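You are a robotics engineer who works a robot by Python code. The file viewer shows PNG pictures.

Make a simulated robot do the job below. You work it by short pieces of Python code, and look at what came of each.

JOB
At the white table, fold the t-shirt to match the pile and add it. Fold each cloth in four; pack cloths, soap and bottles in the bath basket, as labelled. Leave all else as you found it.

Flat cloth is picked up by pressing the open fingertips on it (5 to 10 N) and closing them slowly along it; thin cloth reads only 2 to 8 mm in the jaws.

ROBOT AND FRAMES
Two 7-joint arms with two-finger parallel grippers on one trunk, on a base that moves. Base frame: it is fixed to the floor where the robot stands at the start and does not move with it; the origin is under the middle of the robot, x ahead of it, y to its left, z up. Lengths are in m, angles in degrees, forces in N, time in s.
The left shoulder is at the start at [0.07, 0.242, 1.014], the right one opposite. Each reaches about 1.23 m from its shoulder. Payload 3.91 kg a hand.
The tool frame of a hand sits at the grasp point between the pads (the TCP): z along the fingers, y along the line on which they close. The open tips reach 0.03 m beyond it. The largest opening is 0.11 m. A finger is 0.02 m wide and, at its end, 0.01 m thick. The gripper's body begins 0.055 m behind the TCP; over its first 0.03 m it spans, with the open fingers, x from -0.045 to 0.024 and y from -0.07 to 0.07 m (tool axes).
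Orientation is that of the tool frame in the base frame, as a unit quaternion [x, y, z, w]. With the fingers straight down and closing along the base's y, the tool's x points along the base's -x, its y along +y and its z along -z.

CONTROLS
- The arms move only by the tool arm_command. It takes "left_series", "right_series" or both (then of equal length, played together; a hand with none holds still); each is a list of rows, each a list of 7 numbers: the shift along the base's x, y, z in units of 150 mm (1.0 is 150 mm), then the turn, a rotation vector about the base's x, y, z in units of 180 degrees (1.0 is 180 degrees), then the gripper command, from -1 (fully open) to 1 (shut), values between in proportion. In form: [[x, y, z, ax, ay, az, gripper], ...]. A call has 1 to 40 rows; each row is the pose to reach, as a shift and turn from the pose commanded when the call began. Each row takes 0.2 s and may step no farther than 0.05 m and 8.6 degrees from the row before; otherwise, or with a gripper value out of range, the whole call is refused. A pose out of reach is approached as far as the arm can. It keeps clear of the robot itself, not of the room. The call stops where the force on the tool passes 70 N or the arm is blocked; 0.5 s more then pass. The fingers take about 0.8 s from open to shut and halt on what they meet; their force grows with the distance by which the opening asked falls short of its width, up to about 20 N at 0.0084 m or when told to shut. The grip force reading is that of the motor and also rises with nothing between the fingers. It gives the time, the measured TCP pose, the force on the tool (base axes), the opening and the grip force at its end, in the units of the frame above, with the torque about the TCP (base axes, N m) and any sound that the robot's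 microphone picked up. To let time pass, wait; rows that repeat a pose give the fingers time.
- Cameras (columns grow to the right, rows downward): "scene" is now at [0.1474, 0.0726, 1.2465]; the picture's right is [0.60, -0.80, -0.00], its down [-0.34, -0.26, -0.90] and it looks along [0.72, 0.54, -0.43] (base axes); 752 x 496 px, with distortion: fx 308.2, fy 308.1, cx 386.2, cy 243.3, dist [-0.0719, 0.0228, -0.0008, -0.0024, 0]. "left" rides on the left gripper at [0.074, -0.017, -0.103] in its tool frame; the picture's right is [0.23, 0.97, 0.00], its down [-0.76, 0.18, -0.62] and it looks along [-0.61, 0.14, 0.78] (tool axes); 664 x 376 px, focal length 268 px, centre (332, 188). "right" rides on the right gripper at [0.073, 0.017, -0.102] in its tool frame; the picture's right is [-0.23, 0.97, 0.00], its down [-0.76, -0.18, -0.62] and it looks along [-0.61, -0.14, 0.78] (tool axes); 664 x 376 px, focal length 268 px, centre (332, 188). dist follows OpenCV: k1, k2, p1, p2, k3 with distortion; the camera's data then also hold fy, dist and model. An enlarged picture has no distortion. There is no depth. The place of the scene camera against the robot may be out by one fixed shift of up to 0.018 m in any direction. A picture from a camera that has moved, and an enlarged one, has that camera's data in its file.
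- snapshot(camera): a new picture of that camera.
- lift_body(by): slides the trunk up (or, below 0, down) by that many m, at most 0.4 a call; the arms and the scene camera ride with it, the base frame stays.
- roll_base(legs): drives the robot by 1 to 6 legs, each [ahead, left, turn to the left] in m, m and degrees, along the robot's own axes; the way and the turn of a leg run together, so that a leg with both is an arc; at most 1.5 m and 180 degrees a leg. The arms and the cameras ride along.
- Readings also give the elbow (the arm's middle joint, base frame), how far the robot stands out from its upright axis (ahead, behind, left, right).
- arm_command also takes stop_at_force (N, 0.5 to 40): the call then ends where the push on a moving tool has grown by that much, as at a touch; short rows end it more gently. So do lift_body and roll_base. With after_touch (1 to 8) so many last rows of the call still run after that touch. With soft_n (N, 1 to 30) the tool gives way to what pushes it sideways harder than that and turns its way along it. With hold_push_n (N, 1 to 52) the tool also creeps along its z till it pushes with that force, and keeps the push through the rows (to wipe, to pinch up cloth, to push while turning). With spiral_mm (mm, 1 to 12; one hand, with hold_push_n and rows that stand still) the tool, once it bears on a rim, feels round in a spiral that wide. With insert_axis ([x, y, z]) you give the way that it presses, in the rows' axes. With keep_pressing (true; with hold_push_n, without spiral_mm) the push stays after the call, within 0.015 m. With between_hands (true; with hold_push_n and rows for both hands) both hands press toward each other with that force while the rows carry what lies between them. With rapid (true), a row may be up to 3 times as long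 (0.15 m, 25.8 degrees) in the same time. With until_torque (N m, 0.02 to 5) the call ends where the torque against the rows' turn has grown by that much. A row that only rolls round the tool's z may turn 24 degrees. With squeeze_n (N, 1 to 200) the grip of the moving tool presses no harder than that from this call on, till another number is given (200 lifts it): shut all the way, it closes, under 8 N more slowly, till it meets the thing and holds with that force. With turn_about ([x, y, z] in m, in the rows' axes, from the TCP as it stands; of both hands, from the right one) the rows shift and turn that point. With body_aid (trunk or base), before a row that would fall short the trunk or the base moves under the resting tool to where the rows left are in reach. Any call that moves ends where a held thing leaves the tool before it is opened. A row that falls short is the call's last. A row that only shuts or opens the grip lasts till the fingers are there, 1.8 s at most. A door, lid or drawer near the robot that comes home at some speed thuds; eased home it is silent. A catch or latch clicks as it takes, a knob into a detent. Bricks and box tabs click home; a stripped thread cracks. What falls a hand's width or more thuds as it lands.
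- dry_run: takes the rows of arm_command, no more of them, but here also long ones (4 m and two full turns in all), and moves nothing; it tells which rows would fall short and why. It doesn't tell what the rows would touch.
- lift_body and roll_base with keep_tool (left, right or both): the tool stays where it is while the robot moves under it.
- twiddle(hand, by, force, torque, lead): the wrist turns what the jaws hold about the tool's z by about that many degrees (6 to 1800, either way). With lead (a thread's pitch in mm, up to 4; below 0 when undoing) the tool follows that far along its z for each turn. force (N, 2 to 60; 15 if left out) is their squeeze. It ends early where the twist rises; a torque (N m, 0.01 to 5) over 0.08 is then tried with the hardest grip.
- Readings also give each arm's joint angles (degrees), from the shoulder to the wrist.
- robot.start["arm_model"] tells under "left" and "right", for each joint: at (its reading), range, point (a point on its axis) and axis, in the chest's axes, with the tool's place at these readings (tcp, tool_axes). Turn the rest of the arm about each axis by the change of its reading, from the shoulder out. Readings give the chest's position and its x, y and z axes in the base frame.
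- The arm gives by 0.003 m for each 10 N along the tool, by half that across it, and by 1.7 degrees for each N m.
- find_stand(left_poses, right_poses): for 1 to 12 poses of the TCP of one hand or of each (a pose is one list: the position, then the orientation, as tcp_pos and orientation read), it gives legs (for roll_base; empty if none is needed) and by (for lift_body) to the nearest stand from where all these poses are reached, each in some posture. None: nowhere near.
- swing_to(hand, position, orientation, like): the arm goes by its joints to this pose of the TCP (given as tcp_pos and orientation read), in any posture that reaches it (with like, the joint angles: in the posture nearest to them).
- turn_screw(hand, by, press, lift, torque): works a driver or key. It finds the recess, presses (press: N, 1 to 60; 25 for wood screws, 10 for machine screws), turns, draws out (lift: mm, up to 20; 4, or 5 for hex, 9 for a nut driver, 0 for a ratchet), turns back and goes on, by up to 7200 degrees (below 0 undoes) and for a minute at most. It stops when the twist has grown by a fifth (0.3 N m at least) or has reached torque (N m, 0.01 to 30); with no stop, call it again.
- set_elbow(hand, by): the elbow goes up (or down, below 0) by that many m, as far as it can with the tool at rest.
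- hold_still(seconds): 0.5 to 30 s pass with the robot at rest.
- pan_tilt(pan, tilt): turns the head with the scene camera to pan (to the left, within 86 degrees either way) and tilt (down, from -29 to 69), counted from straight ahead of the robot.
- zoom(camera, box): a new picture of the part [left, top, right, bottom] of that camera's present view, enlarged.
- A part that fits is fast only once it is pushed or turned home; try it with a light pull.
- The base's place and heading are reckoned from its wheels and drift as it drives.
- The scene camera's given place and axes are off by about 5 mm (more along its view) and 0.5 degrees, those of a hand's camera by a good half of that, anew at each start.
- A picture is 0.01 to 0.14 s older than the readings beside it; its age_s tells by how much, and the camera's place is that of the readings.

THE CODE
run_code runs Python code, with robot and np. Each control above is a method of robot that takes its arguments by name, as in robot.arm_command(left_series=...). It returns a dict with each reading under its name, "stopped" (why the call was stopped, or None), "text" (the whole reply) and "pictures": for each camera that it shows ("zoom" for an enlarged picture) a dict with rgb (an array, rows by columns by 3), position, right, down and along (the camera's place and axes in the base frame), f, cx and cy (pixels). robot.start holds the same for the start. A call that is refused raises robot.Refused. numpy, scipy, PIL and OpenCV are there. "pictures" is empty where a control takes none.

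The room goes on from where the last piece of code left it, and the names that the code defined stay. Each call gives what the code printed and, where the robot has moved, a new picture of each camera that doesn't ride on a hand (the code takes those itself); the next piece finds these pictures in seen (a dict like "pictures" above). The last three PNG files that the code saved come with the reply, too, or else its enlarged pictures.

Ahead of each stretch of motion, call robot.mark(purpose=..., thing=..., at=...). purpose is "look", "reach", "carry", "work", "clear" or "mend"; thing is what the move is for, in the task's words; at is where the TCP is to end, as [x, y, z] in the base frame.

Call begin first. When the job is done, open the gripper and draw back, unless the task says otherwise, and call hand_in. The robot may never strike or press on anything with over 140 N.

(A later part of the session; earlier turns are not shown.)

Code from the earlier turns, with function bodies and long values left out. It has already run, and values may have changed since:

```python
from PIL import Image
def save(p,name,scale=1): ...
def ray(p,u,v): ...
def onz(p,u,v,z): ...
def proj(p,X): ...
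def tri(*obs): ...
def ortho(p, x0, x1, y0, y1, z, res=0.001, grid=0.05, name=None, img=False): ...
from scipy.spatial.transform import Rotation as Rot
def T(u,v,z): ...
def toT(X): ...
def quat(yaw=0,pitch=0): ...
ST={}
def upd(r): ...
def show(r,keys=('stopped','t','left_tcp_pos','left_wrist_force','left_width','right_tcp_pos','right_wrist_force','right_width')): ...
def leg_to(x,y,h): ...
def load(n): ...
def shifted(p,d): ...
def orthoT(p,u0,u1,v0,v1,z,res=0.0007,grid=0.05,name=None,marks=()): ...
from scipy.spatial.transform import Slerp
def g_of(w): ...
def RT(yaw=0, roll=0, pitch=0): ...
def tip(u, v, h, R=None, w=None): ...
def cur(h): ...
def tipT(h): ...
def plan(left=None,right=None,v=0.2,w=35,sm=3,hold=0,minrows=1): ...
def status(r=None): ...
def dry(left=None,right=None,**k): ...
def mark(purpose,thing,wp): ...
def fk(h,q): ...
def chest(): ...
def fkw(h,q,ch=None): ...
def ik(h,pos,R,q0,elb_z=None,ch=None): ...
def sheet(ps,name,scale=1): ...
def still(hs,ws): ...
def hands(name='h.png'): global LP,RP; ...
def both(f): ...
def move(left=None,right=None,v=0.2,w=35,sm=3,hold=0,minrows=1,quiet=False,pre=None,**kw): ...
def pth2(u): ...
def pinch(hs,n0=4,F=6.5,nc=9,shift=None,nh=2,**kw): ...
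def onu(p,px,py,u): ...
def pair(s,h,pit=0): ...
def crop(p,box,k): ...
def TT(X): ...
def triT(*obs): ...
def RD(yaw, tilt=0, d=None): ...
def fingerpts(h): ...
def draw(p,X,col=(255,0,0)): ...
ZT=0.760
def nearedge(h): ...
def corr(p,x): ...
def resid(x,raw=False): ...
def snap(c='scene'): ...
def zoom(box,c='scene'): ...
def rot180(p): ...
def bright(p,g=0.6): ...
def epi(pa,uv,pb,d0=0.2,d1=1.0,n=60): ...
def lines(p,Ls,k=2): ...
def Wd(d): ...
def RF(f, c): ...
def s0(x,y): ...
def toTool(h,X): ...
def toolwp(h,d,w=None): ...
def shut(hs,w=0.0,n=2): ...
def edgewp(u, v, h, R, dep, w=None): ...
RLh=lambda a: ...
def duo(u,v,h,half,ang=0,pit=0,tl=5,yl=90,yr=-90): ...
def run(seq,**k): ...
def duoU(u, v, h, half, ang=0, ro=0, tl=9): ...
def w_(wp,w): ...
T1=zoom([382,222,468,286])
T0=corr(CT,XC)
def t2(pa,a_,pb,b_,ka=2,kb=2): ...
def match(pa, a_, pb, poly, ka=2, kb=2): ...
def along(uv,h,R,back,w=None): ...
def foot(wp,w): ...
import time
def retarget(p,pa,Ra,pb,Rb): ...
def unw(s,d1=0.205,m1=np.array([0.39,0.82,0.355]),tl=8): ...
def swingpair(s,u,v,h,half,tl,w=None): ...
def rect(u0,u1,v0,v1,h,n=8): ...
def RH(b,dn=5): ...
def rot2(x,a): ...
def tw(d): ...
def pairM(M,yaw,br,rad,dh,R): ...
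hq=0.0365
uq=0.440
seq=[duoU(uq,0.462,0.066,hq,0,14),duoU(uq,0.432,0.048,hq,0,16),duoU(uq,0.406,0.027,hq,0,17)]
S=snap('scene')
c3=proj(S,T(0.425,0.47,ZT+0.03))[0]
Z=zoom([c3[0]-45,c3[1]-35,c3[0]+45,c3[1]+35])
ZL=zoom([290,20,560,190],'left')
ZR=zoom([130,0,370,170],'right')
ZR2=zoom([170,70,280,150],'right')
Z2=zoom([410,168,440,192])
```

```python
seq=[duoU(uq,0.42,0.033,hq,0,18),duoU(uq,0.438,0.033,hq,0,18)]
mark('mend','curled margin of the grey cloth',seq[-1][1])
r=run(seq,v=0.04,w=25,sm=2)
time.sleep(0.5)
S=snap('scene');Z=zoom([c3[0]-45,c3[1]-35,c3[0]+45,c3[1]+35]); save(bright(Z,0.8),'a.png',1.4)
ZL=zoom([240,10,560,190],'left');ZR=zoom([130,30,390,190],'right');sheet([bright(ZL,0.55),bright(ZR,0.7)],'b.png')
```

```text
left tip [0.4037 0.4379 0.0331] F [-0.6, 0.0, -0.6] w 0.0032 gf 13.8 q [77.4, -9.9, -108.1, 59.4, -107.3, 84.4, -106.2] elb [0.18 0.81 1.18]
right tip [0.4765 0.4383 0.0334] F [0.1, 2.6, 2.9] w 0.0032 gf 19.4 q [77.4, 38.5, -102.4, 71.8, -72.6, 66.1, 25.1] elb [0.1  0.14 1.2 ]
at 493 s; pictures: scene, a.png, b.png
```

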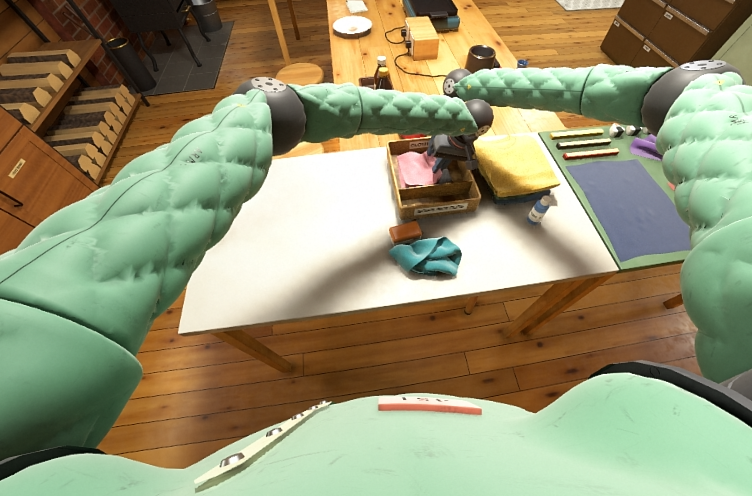

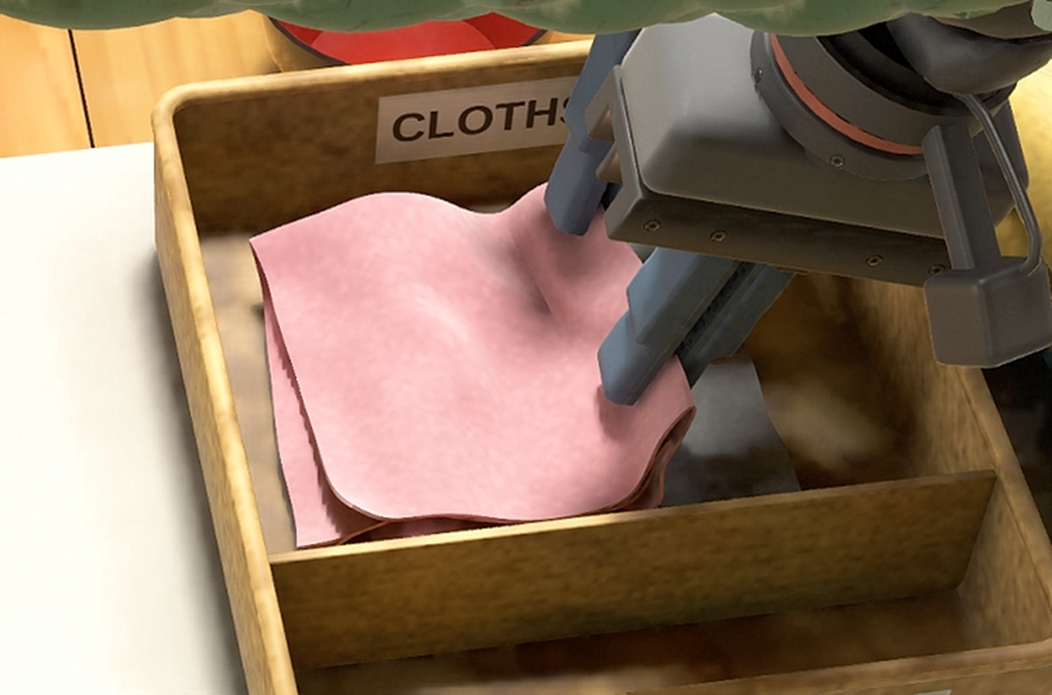

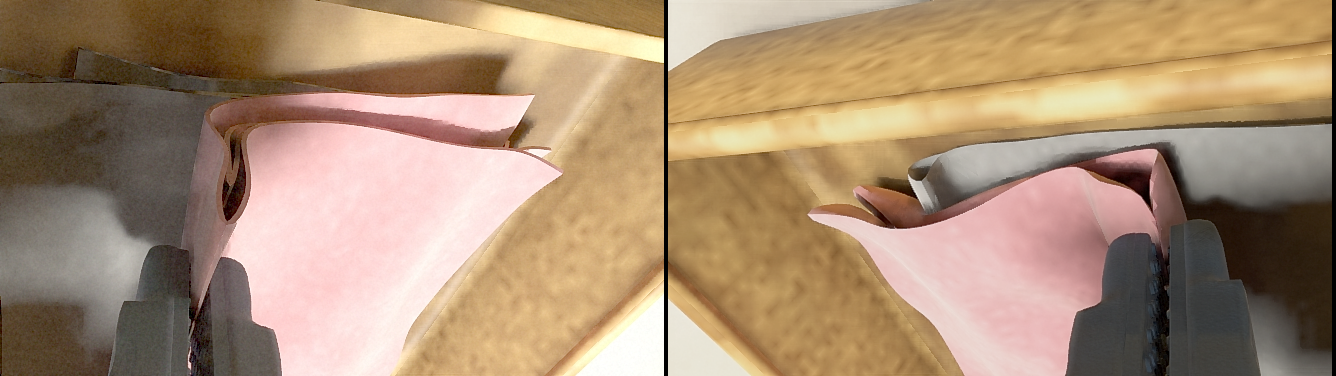

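```python
print('loop',[TT(onz(ZR,908-668,177,ZT+h)) for h in (0.01,0.02,0.03)])
print('pink far corner top',t2(ZR,(809-668,213),Z,(250,240),1,1.4),'lower',[TT(onz(ZR,855-668,190,ZT+h)) for h in (0.01,0.02)])
print('hump',match(Z,(385,193),ZR,[(141,213),(180,207),(210,222),(235,229),(280,218),(340,190),(400,168)],1.4,1))
print('pink bottom near',[TT(onz(ZL,534,96,ZT+h)) for h in (0.015,0.025)],'top',t2(ZL,(562,173),Z,(330,487),1,1.4),'inner',t2(ZL,(551,150),Z,(297,546),1,1.4))
print('grey near',TT(onz(ZL,78,48,ZT+0.007)))
ZR2=zoom([170,70,310,150],'right');save(bright(ZR2,0.7),'b.png',1.8)
ZL2=zoom([380,20,540,110],'left');save(bright(ZL2,0.45),'a.png',1.8)
```

```text
loop [array([0.4917, 0.522 , 0.01  ]), array([0.4975, 0.5118, 0.02  ]), array([0.5033, 0.5016, 0.03  ])]
pink far corner top (array([0.492 , 0.547 , 0.0263]), [0.0002, 0.0002]) lower [array([0.4885, 0.5442, 0.01  ]), array([0.4946, 0.5323, 0.02  ])]
hump (array([0.4942, 0.5024, 0.0382]), np.float64(0.0001), array([240., 228.]))
pink bottom near [array([0.3515, 0.5325, 0.015 ]), array([0.3483, 0.5208, 0.025 ])] top (array([0.3676, 0.5408, 0.035 ]), [0.0043, 0.0043]) inner (array([0.3662, 0.5517, 0.0167]), [0.001, 0.001])
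grey near [0.3583 0.4071 0.007 ]
at 493 s; pictures: b.png, a.png
```

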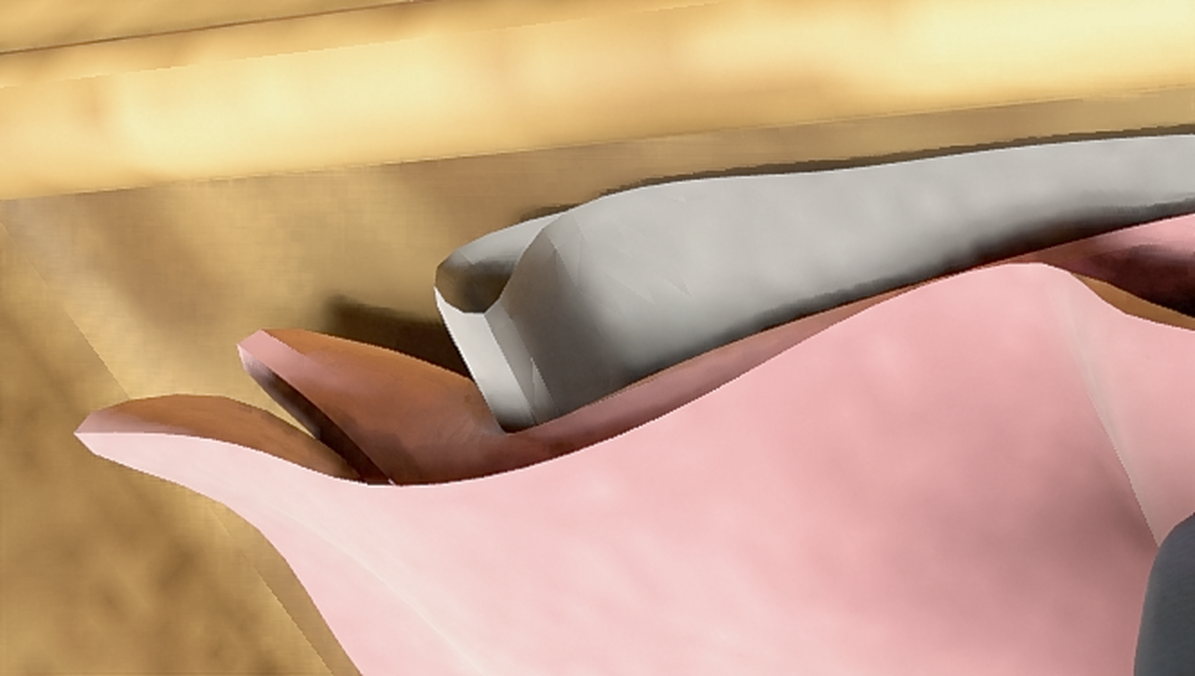

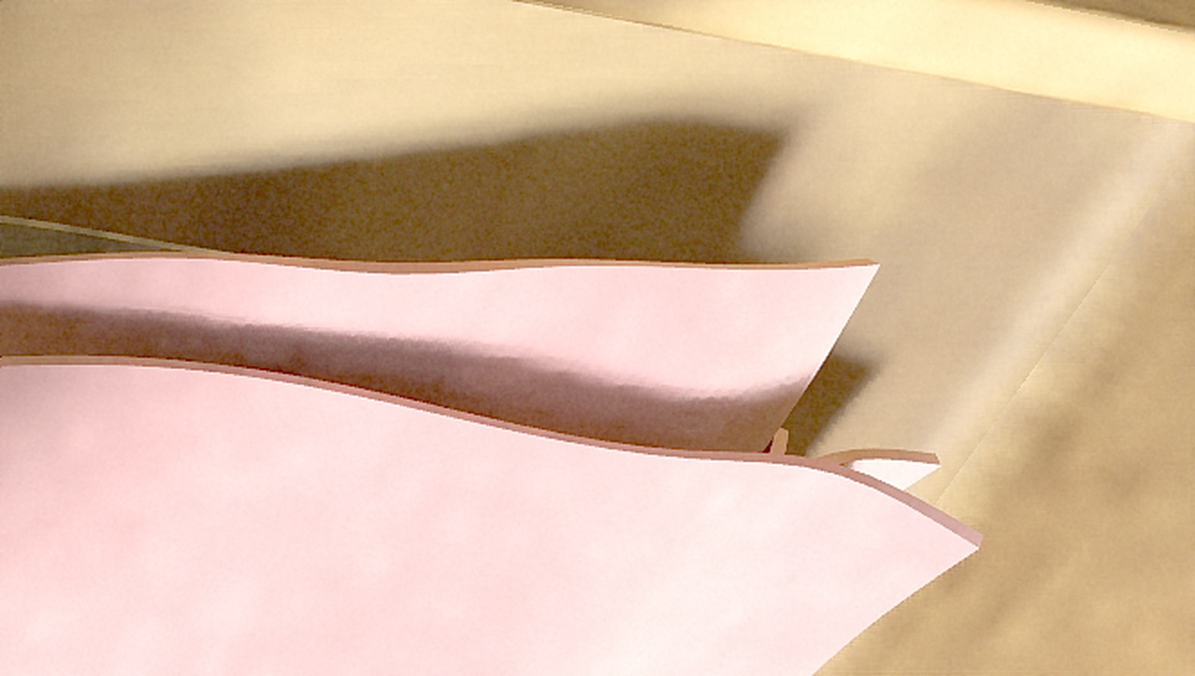

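```python
print([TT(onz(Z,a/1.4,b/1.4,ZT+0.011)) for a,b in [(750,365),(775,425),(800,490)]])
hands()
sheet([bright({'rgb':orthoT(LP,0.33,0.53,0.35,0.58,ZT+0.01,0.0004)},0.5),bright({'rgb':orthoT(RP,0.33,0.53,0.35,0.58,ZT+0.01,0.0004)},0.6)],'b.png')
ZL2=zoom([190,10,350,110],'left');save(bright(ZL2,0.4),'a.png',1.8)
```

```text
[array([0.4267, 0.3931, 0.011 ]), array([0.3997, 0.3915, 0.011 ]), array([0.3714, 0.3906, 0.011 ])]
at 493 s; pictures: h.png, b.png, a.png
```

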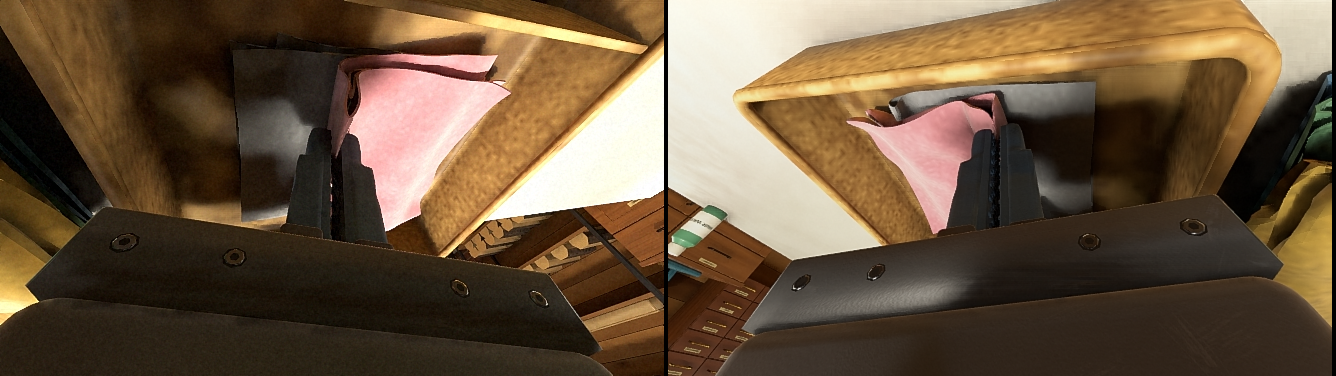

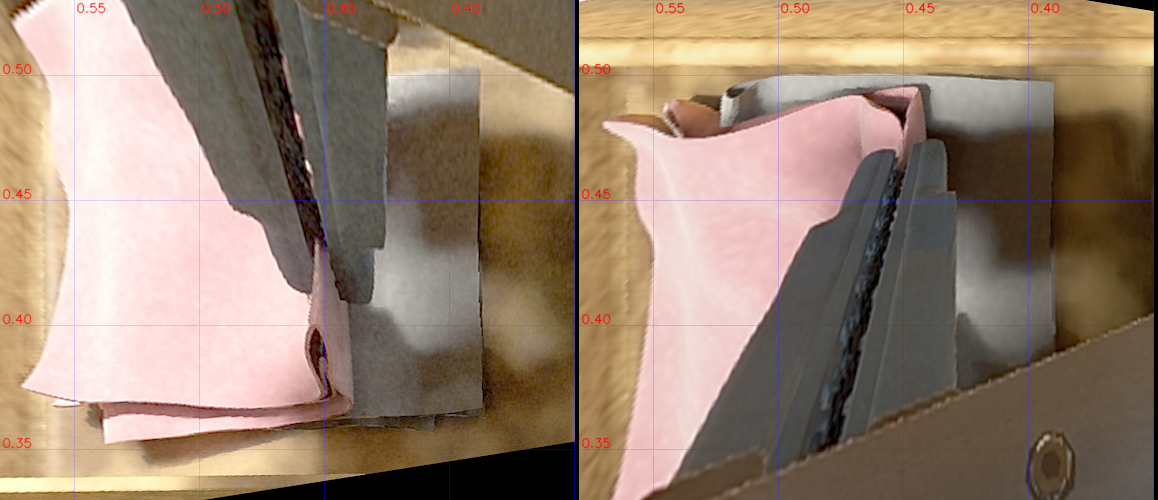

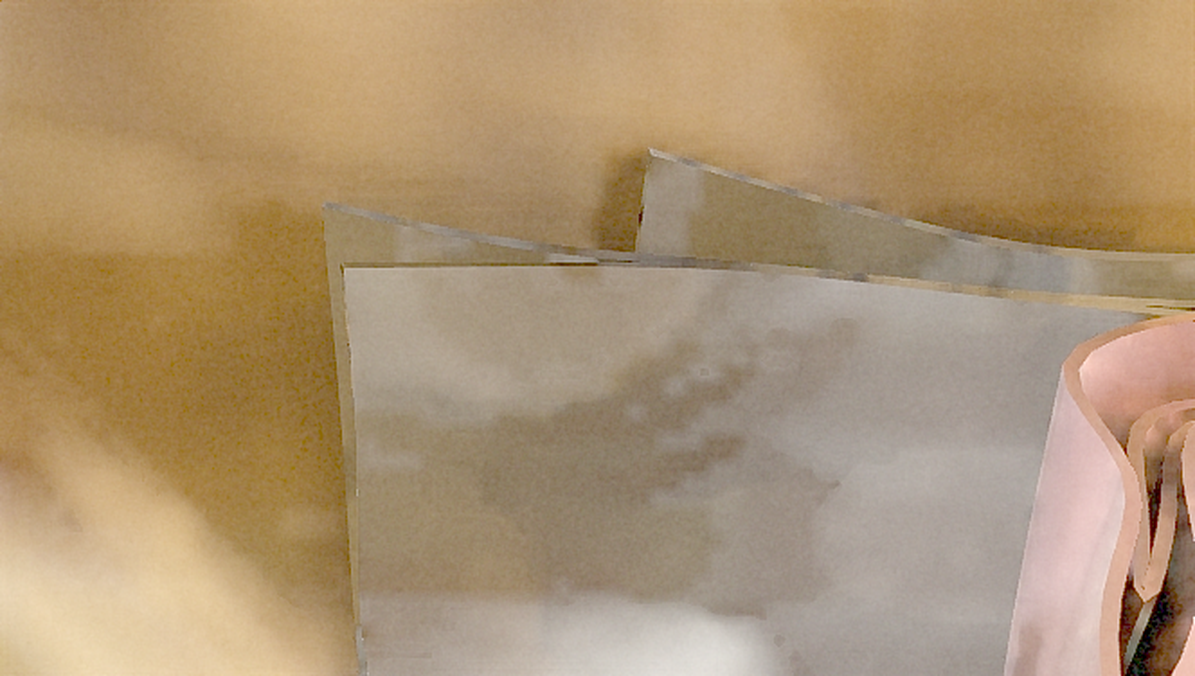

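```python
a,b=duoU(uq,0.428,0.023,hq,0,20)
r=move(left=[a],right=[b],v=0.04,sm=2,quiet=True)
s1=duoU(uq,0.414,0.04,hq,0,20);s2=duoU(uq,0.408,0.075,hq+0.004,0,16);s3=duoU(uq-0.01,0.43,0.13,hq+0.012,0,8)
mark('clear','pink cloth',s3[1])
r=run([s1,s2,s3],v=[0.05,0.09,0.12],w=25,pre=0.018)
time.sleep(0.5)
S=snap('scene');Z=zoom([c3[0]-45,c3[1]-35,c3[0]+45,c3[1]+35]); save(bright(Z,0.8),'a.png',1.4);hands()
sheet([bright({'rgb':orthoT(LP,0.33,0.53,0.35,0.58,ZT+0.022,0.0004)},0.6),bright({'rgb':orthoT(RP,0.33,0.53,0.35,0.58,ZT+0.022,0.0004)},0.7)],'b.png')
```

```text
left tip [0.381  0.4283 0.1304] F [-0.5, 0.0, -0.3] w 0.0184 gf 0.1 q [82.0, -3.2, -101.4, 73.6, -105.7, 83.3, -100.6] elb [0.2  0.87 1.23]
right tip [0.479  0.4285 0.1299] F [-0.1, 2.0, 2.5] w 0.018 gf 0.0 q [86.2, 39.3, -105.5, 77.6, -77.4, 73.9, 34.1] elb [0.1  0.14 1.27]
at 496 s; pictures: scene, a.png, h.png, b.png
```

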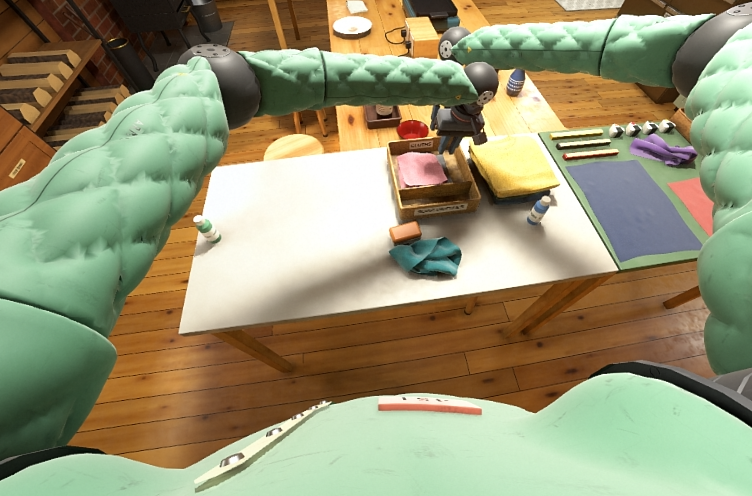

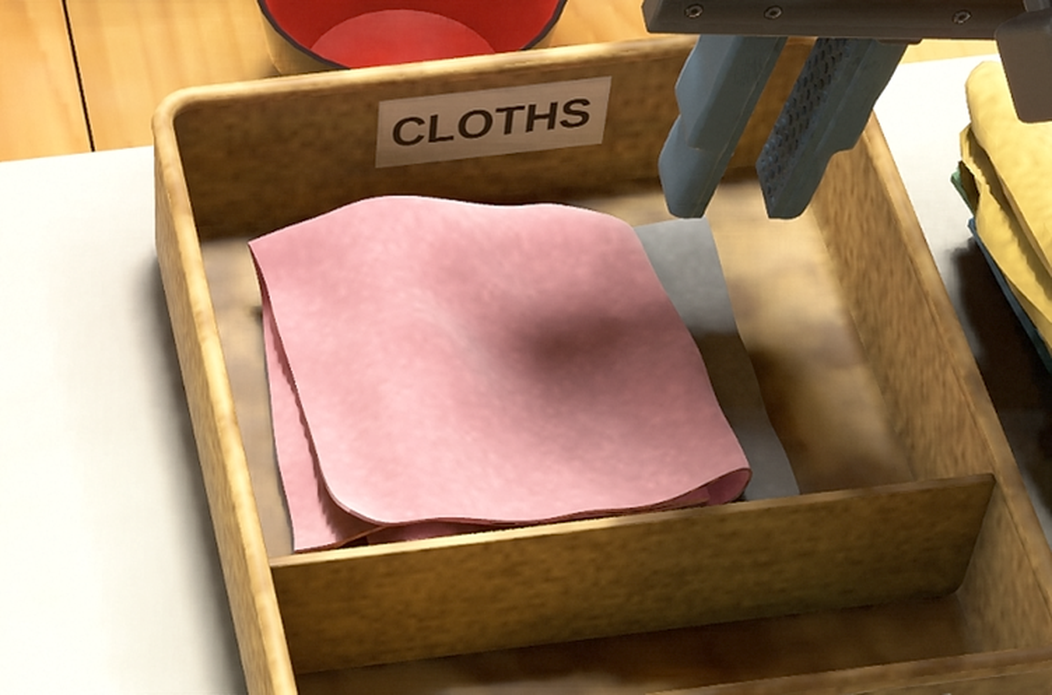

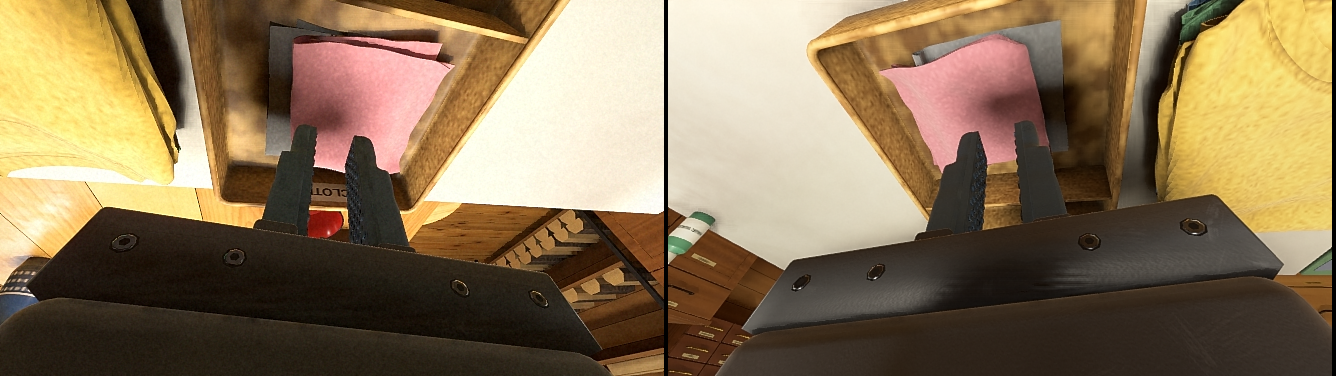

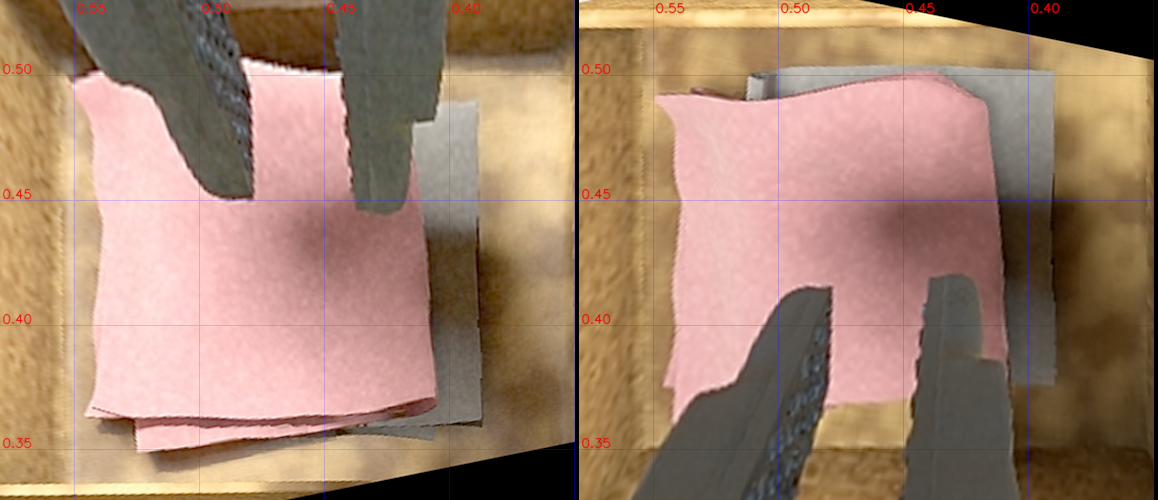

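```python
save(bright(T1,0.7),'a.png',2);save(bright(T0,0.7),'b.png',2)
print('E',t2(T1,(485,780),T0,(387,803)),'F',t2(T1,(1278,688),T0,(1226,712)),'tip',t2(T1,(1200,853),T0,(1106,889)))
```

```text
E (array([0.0919, 0.5815, 0.007 ]), [0.0002, 0.0002]) F (array([0.0921, 0.4446, 0.0014]), [0.0001, 0.0001]) tip (array([0.0628, 0.4662, 0.0042]), [0.0, 0.0])
at 496 s; pictures: a.png, b.png
```

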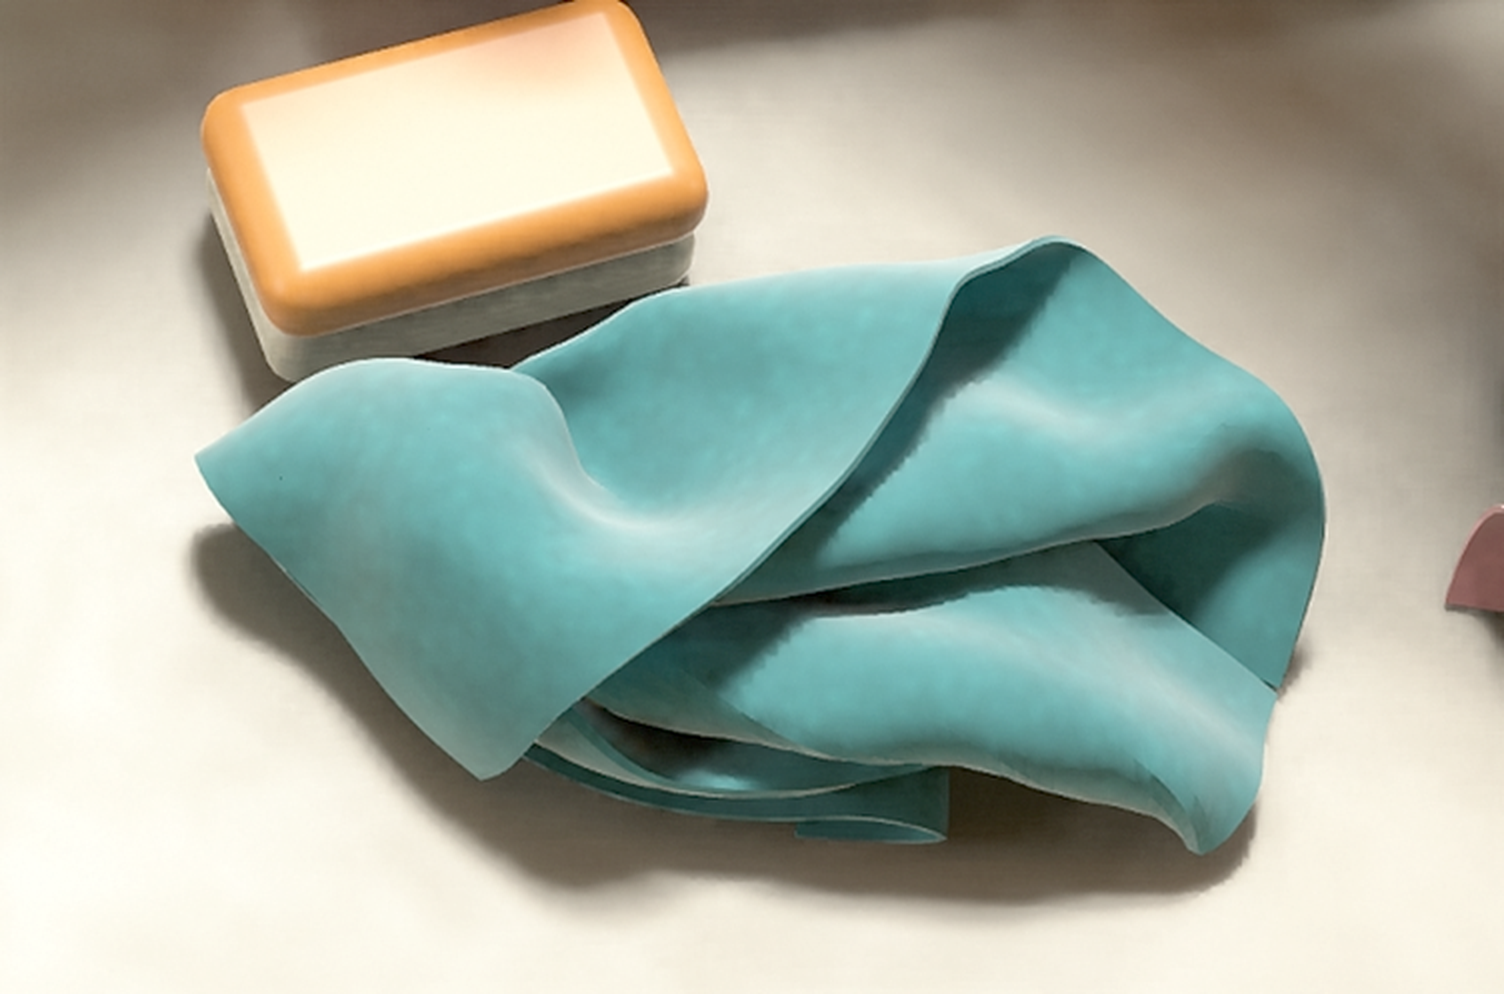

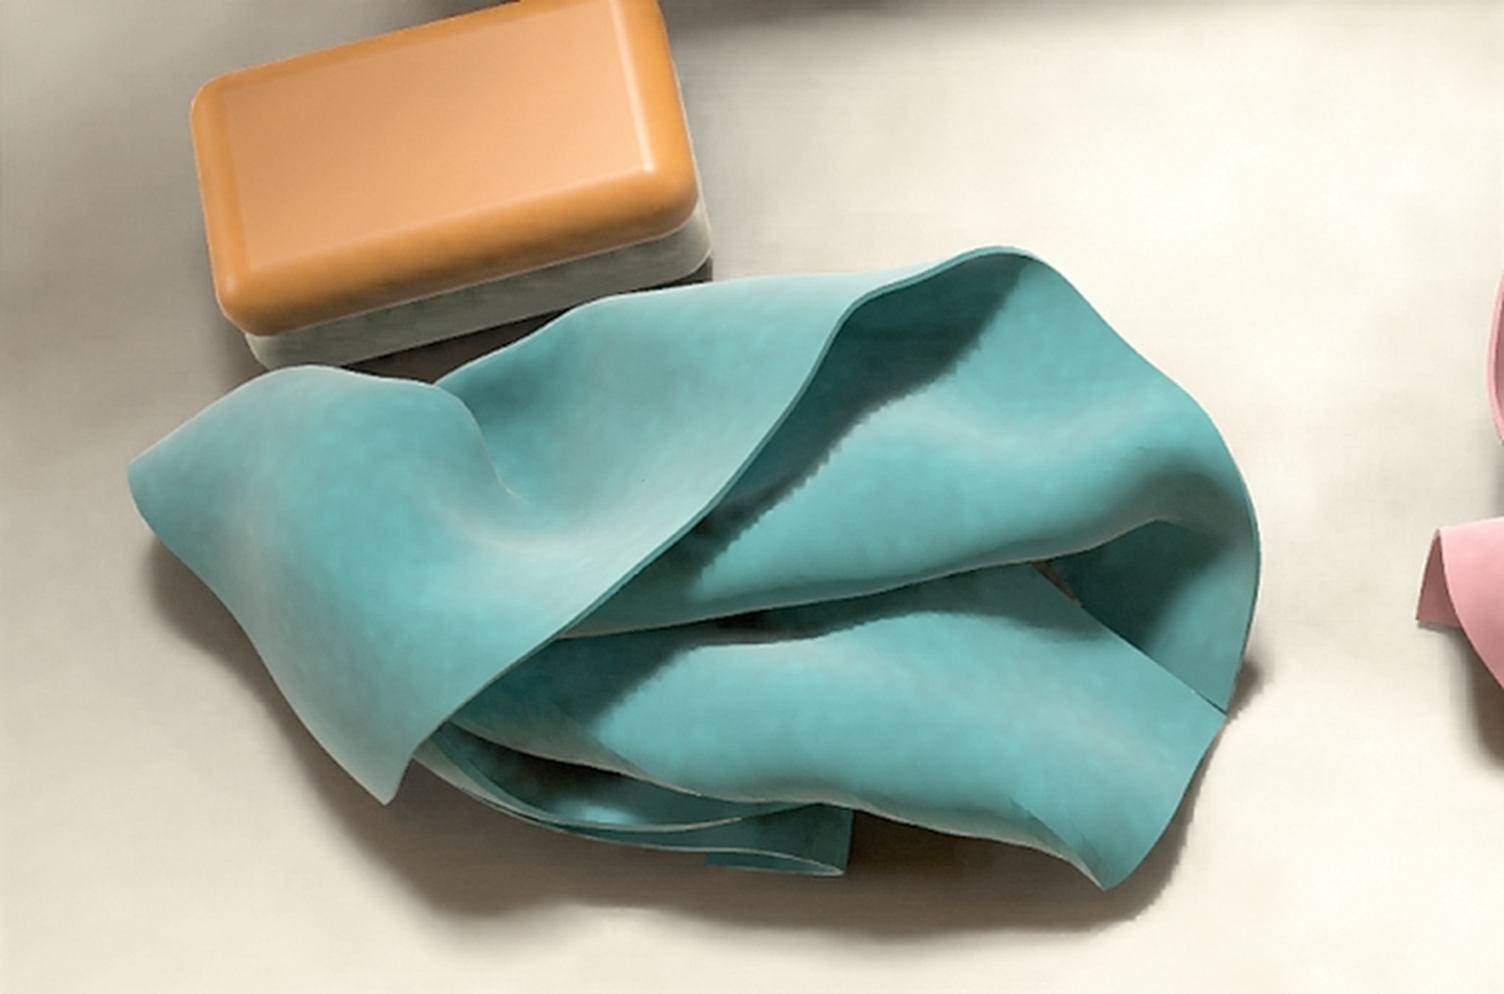

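```python
e0=[(387,803),(400,772),(415,748),(470,705),(560,637),(650,562),(720,495),(790,405),(830,335),(860,300),(930,268),(1000,248),(1050,268),(1120,340),(1200,405),(1245,470),(1260,550),(1252,630),(1228,710)]
P=[]
for a in [(485,780),(520,757),(560,716),(620,668),(720,593),(800,520),(860,455),(920,365),(955,290),(1050,238),(1110,278),(1180,335),(1260,383),(1305,440),(1325,510),(1318,570),(1300,630),(1280,686)]:
    i=len(P); 
    m=match(T1,a,T0,e0[:12] if a[0]<1040 else e0[11:]);P.append(m[0]);print(a,m)
P=np.array(P);print('len',np.linalg.norm(np.diff(P,axis=0),axis=1).sum())
l0=[(387,803),(330,745),(275,670),(235,605),(175,545),(135,500),(127,466)]
for a in [(430,745),(380,690),(340,630),(280,565),(215,500),(196,457)]: print('left',a,match(T1,a,T0,l0))
g0=[(1030,565),(1085,608),(1160,665),(1228,712),(1195,760),(1160,825),(1106,889)]
for a in [(1100,545),(1170,605),(1240,660),(1267,740),(1252,795)]: print('G',a,match(T1,a,T0,g0))
```

```text
(485, 780) (array([0.0919, 0.5815, 0.007 ]), np.float64(0.0003), array([387., 803.]))
(520, 757) (array([0.0879, 0.5771, 0.0218]), np.float64(0.0001), array([393., 789.]))
(560, 716) (array([0.0884, 0.5711, 0.0341]), np.float64(0.0), array([412., 753.]))
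(620, 668) (array([0.0929, 0.5607, 0.0396]), np.float64(0.0), array([470., 705.]))
(720, 593) (array([0.1001, 0.5435, 0.0471]), np.float64(0.0001), array([569., 629.]))
(800, 520) (array([0.1099, 0.5287, 0.0503]), np.float64(0.0001), array([659., 553.]))
(860, 455) (array([0.1188, 0.5172, 0.0532]), np.float64(0.0001), array([727., 486.]))
(920, 365) (array([0.1314, 0.5049, 0.0577]), np.float64(0.0001), array([797., 392.]))
(955, 290) (array([0.1446, 0.4962, 0.0579]), np.float64(0.0), array([849., 313.]))
(1050, 238) (array([0.1628, 0.4731, 0.0404]), np.float64(0.0), array([1000.,  248.]))
(1110, 278) (array([0.1579, 0.4627, 0.033 ]), np.float64(0.0001), array([1070.,  288.]))
(1180, 335) (array([0.1455, 0.4535, 0.0322]), np.float64(0.0001), array([1130.,  348.]))
(1260, 383) (array([0.133 , 0.4433, 0.0345]), np.float64(0.0001), array([1196.,  402.]))
(1305, 440) (array([0.1233, 0.4374, 0.0304]), np.float64(0.0), array([1239.,  462.]))
(1325, 510) (array([0.1125, 0.4358, 0.0251]), np.float64(0.0), array([1257.,  534.]))
(1318, 570) (array([0.1056, 0.4372, 0.0171]), np.float64(0.0001), array([1256.,  593.]))
(1300, 630) (array([0.0992, 0.4402, 0.0081]), np.float64(0.0), array([1245.,  653.]))
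(1280, 686) (array([0.0924, 0.4443, 0.0016]), np.float64(0.0001), array([1228.,  710.]))
len 0.26540847038795096
left (430, 745) (array([0.1016, 0.589 , 0.0026]), np.float64(0.0), array([349., 764.]))
left (380, 690) (array([0.1114, 0.596 , 0.0061]), np.float64(0.0001), array([302., 707.]))
left (340, 630) (array([0.1205, 0.6016, 0.0122]), np.float64(0.0001), array([260., 645.]))
left (280, 565) (array([0.133 , 0.61  , 0.0146]), np.float64(0.0001), array([207., 577.]))
left (215, 500) (array([0.1442, 0.6195, 0.0197]), np.float64(0.0), array([143., 509.]))
left (196, 457) (array([0.1514, 0.6217, 0.0224]), np.float64(0.0002), array([127., 466.]))
G (1100, 545) (array([0.1138, 0.4733, 0.0204]), np.float64(0.0001), array([1031.,  566.]))
G (1170, 605) (array([0.1052, 0.4618, 0.0118]), np.float64(0.0), array([1110.,  627.]))
G (1240, 660) (array([0.0967, 0.4506, 0.0045]), np.float64(0.0001), array([1186.,  683.]))
G (1267, 740) (array([0.08  , 0.451 , 0.0077]), np.float64(0.0), array([1190.,  770.]))
G (1252, 795) (array([0.0687, 0.4572, 0.0114]), np.float64(0.0001), array([1154.,  832.]))
at 496 s; pictures: none, as the robot has not moved
```

```python
lo0=[(420,755),(470,795),(540,828),(640,845),(780,858),(842,875)]
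for a in [(532,757),(570,780),(620,797),(700,812)]: print('bottom',match(T1,a,T0,lo0))
lo1=[(425,742),(480,790),(560,822),(640,830)]
for a in [(545,742),(600,770),(680,790)]: print('second',match(T1,a,T0,lo1))
lo2=[(455,722),(520,748),(620,772),(700,800)]
for a in [(600,705),(680,730),(780,748)]: print('Gfold',match(T1,a,T0,lo2))
for h in('right','left'):
  q=np.array(ST[h+'_joint angles'])
  for b,dn in [(37,30),(37,40),(20,35),(50,35)]:
    w=tip(0.10,0.588,0.016,RH(b,dn));print(h,b,dn,ik(h,w[0],w[1],q),ik(h,w[0],w[1],q,elb_z=1.05))
```

```text
bottom (array([0.0968, 0.5724, 0.0029]), np.float64(0.0), array([449., 779.]))
bottom (array([0.0923, 0.5666, 0.0016]), np.float64(0.0), array([486., 803.]))
bottom (array([0.087 , 0.5592, 0.0035]), np.float64(0.0), array([529., 823.]))
bottom (array([0.0823, 0.5466, 0.0038]), np.float64(0.0001), array([607., 839.]))
second (array([0.0963, 0.5706, 0.0089]), np.float64(0.0001), array([452., 765.]))
second (array([0.0892, 0.5628, 0.0104]), np.float64(0.0), array([498., 797.]))
second (array([0.0813, 0.5511, 0.0153]), np.float64(0.0), array([564., 822.]))
Gfold (array([0.0954, 0.5624, 0.0219]), np.float64(0.0), array([485., 734.]))
Gfold (array([0.0906, 0.5496, 0.0187]), np.float64(0.0), array([569., 760.]))
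Gfold (array([0.0822, 0.5351, 0.0244]), np.float64(0.0), array([653., 783.]))
right 37 30 (array([ -19.,   33.,  -25.,  131., -164.,   37.,    3.]), 0.0, 0.0, array([-0.45,  0.17,  0.86])) (array([ -19.,   33.,  -25.,  131., -164.,   37.,    3.]), 0.0, 0.1, array([-0.45,  0.17,  0.86]))
right 37 40 (array([ -15.,   33.,  -28.,  132., -164.,   52.,    6.]), 0.0, 0.0, array([-0.41,  0.17,  0.85])) (array([ -14.,   34.,  -28.,  132., -164.,   51.,    7.]), 0.001, 0.2, array([-0.41,  0.16,  0.86]))
right 20 35 (array([ -31.,  -19.,   -0.,  133., -164.,   55.,  -42.]), 0.0, 0.0, array([-0.56,  0.63,  0.85])) (array([ -31.,  -23.,    1.,  133., -163.,   56.,  -46.]), 0.0, 0.0, array([-0.55,  0.66,  0.86]))
right 50 35 (array([   7.,   55.,  -54.,  130., -164.,   32.,   23.]), 0.0, 0.0, array([-0.27,  0.02,  0.97])) (array([   7.,   55.,  -54.,  130., -164.,   32.,   23.]), 0.0, 0.1, array([-0.27,  0.02,  0.97]))
left 37 30 (array([  91.,  -23., -144.,  110., -115.,   99., -172.]), 0.021, 6.9, array([0.17, 0.7 , 1.28])) (array([  91.,  -23., -144.,  110., -115.,   99., -172.]), 0.021, 7.0, array([0.17, 0.7 , 1.28]))
left 37 40 (array([  96.,  -23., -144.,  113., -115.,   86., -172.]), 0.019, 6.7, array([0.17, 0.7 , 1.33])) (array([  96.,  -23., -144.,  113., -115.,   86., -172.]), 0.019, 6.7, array([0.17, 0.7 , 1.33]))
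left 20 35 (array([  95.,  -23., -147.,  118., -129.,   92., -172.]), 0.026, 10.7, array([0.17, 0.7 , 1.32])) (array([  95.,  -23., -147.,  118., -129.,   92., -172.]), 0.026, 10.7, array([0.17, 0.7 , 1.32]))
left 50 35 (array([  93.,  -23., -142.,  106., -103.,   93., -172.]), 0.013, 4.3, array([0.17, 0.7 , 1.3 ])) (array([  92.,  -23., -142.,  106., -103.,   93., -172.]), 0.013, 4.3, array([0.17, 0.7 , 1.3 ]))
at 496 s; pictures: none, as the robot has not moved
```

```python
pL,RL=cur('left');pr,Rr=cur('right')
RLw=RF((-0.2,-0.98,-0.06),(-0.98,0.2,0));print(RLw.apply([1,0,0]))
sll=Slerp([0,1],Rot.concatenate([RL,RLw]));RG=RT(-29);slr=Slerp([0,1],Rot.concatenate([Rr,RG]))
Lw=[tip(0.37,0.52,0.16,sll(0.08)),tip(0.35,0.70,0.21,sll(0.35),0.03),tip(0.33,0.86,0.235,sll(0.68),0.04),tip(0.30,0.99,0.235,sll(1),0.04)]
Rw=[tip(0.475,0.425,0.15,slr(0.05)),tip(0.38,0.42,0.16,slr(0.32),0.025),tip(0.20,0.44,0.135,slr(0.66),0.031),tip(0.085,0.456,0.065,slr(1),0.031)]
print(np.degrees((RG*Rr.inv()).as_rotvec()))
dry(left=Lw,right=Rw,v=0.18,w=38)
```

```text
[-5.58728973e-04 -5.98777521e-02  9.98205561e-01]
[ 11.22912688 -11.70954837 149.62626255]
24 rows: every row is in reach
at 496 s; pictures: scene
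```

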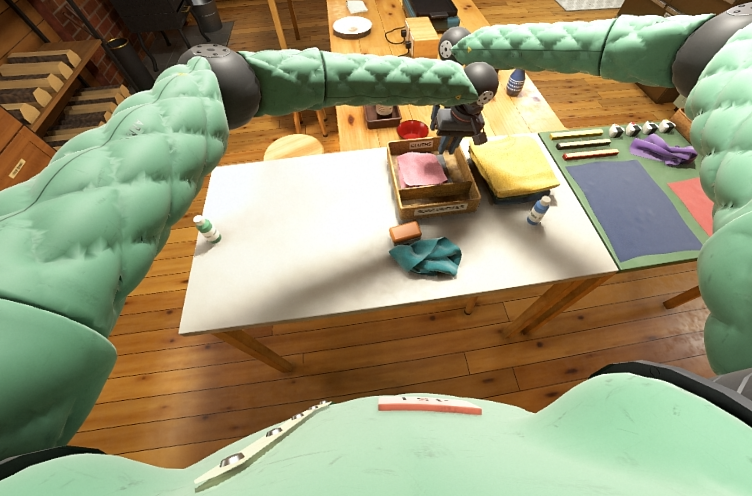

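```python
mark('reach','corner of the teal cloth',tip(0.085,0.456,0.004,RG))
r=move(left=Lw,right=Rw,v=0.18,w=38)
time.sleep(0.3)
ZR=zoom([220,20,440,190],'right')
wG=tip(0.0848,0.4561,0.003,RG)
Ls=foot(wG,0.031)+[np.array([T(0.0921,0.4446,ZT+0.002),T(0.08,0.451,ZT+0.0077),T(0.0687,0.4572,ZT+0.0114),T(0.0628,0.4662,ZT+0.004)])]
Image.fromarray(lines(bright(ZR,0.7),Ls)).save('a.png');hands()
S=snap('scene');c4=proj(S,T(0.1,0.48,ZT+0.01))[0];Z=zoom([c4[0]-35,c4[1]-25,c4[0]+35,c4[1]+25]);save(bright(Z,0.7),'b.png',1.3)
```

```text
left tip [0.3005 0.9907 0.2341] F [-0.2, 0.2, -0.5] w 0.0382 gf 0.1 q [48.2, 62.2, -65.2, 92.0, -19.3, 73.1, -101.7] elb [-0.11  1.4   1.13]
right tip [0.0845 0.4569 0.0648] F [0.0, 0.5, 1.0] w 0.0299 gf 0.0 q [84.1, 57.8, -120.4, 132.8, -118.2, 67.1, -69.7] elb [-0.02  0.01  1.26]
at 502 s; pictures: scene, a.png, h.png, b.png
```

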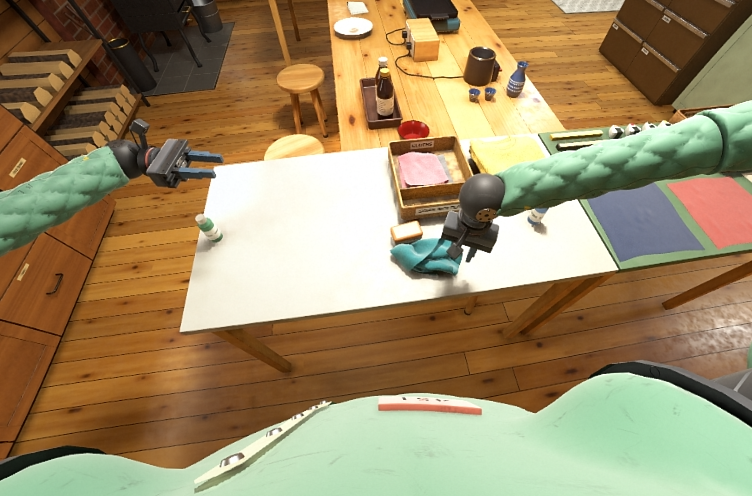

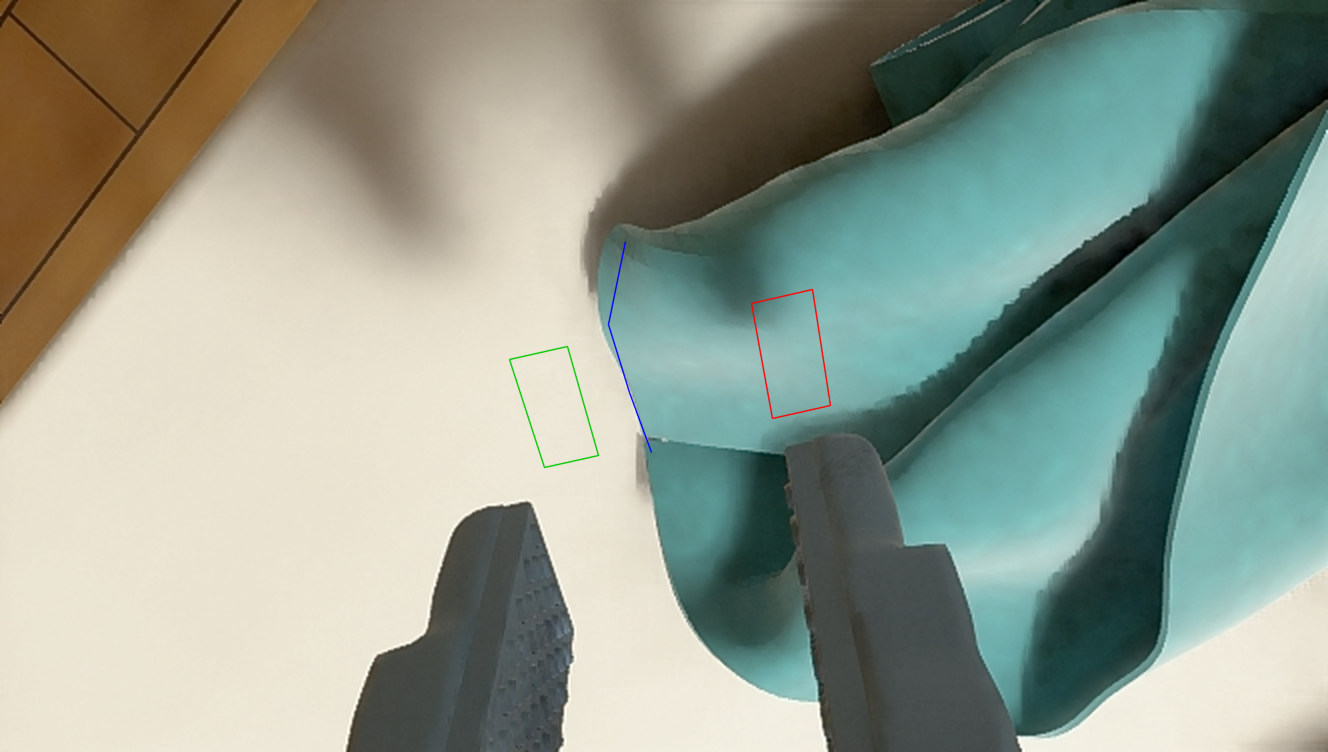

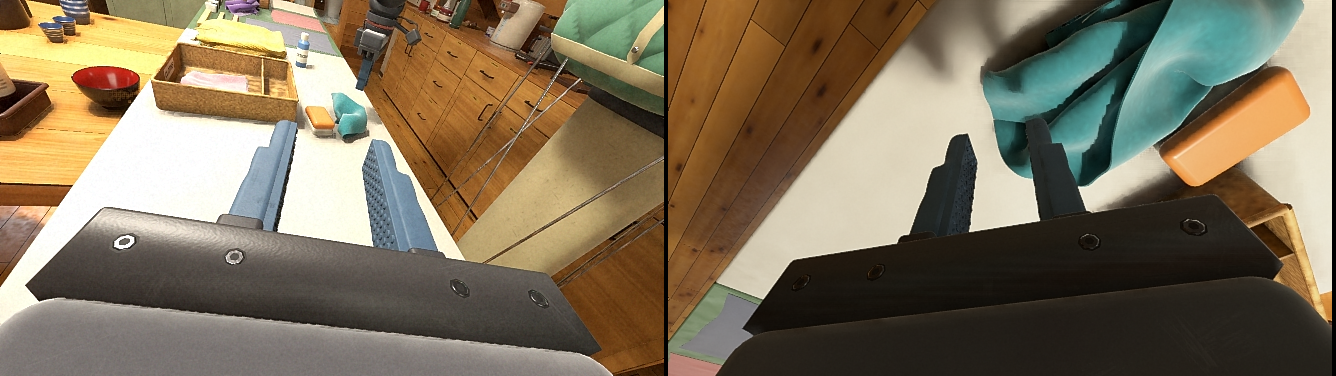

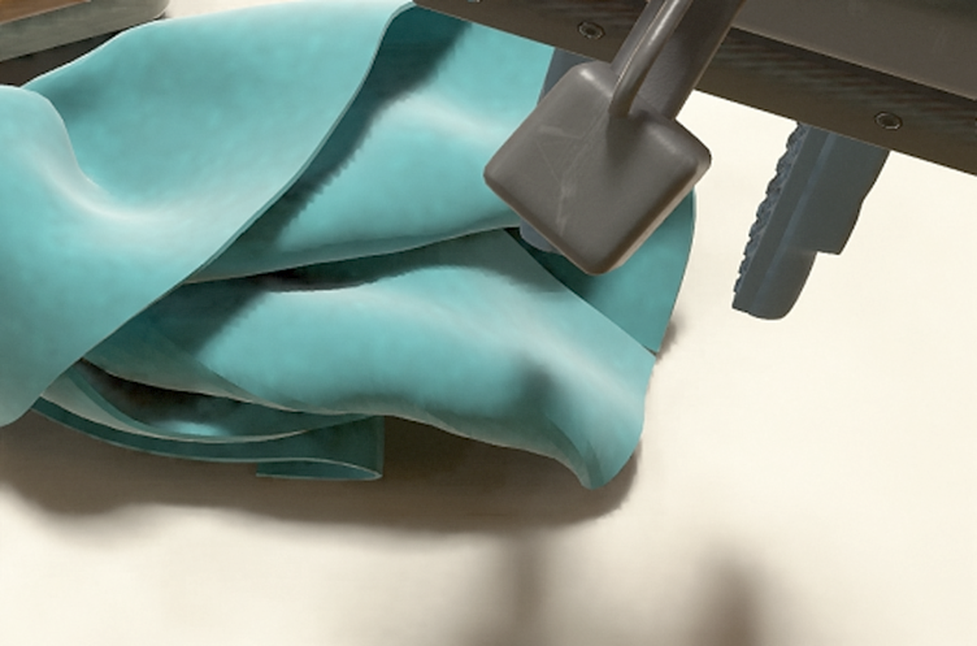

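```python
wG=tip(0.0833,0.4563,0.012,RG,0.031)
r=move(right=[wG],v=0.06,sm=2,quiet=True)
ZR0=zoom([240,40,420,190],'right')
r=pinch(['right'],n0=4,F=5.5,nc=7)
ZR=zoom([240,40,420,190],'right');sheet([bright(ZR0,0.7),bright(ZR,0.7)],'a.png')
Z=zoom([c4[0]-35,c4[1]-25,c4[0]+35,c4[1]+25]);save(bright(Z,0.7),'b.png',1.3)
```

```text
left tip [0.3005 0.9909 0.2344] F [-0.5, -0.2, -0.4] w 0.0382 gf 0.1 q [48.1, 62.1, -65.2, 91.9, -19.3, 73.1, -101.8] elb [-0.11  1.4   1.13]
right tip [0.0831 0.4566 0.0021] F [0.4, 0.7, 6.4] w 0.0 gf 15.8 q [78.7, 55.5, -121.8, 128.4, -124.1, 63.5, -68.2] elb [-0.01  0.03  1.23]
at 507 s; pictures: scene, a.png, b.png
```

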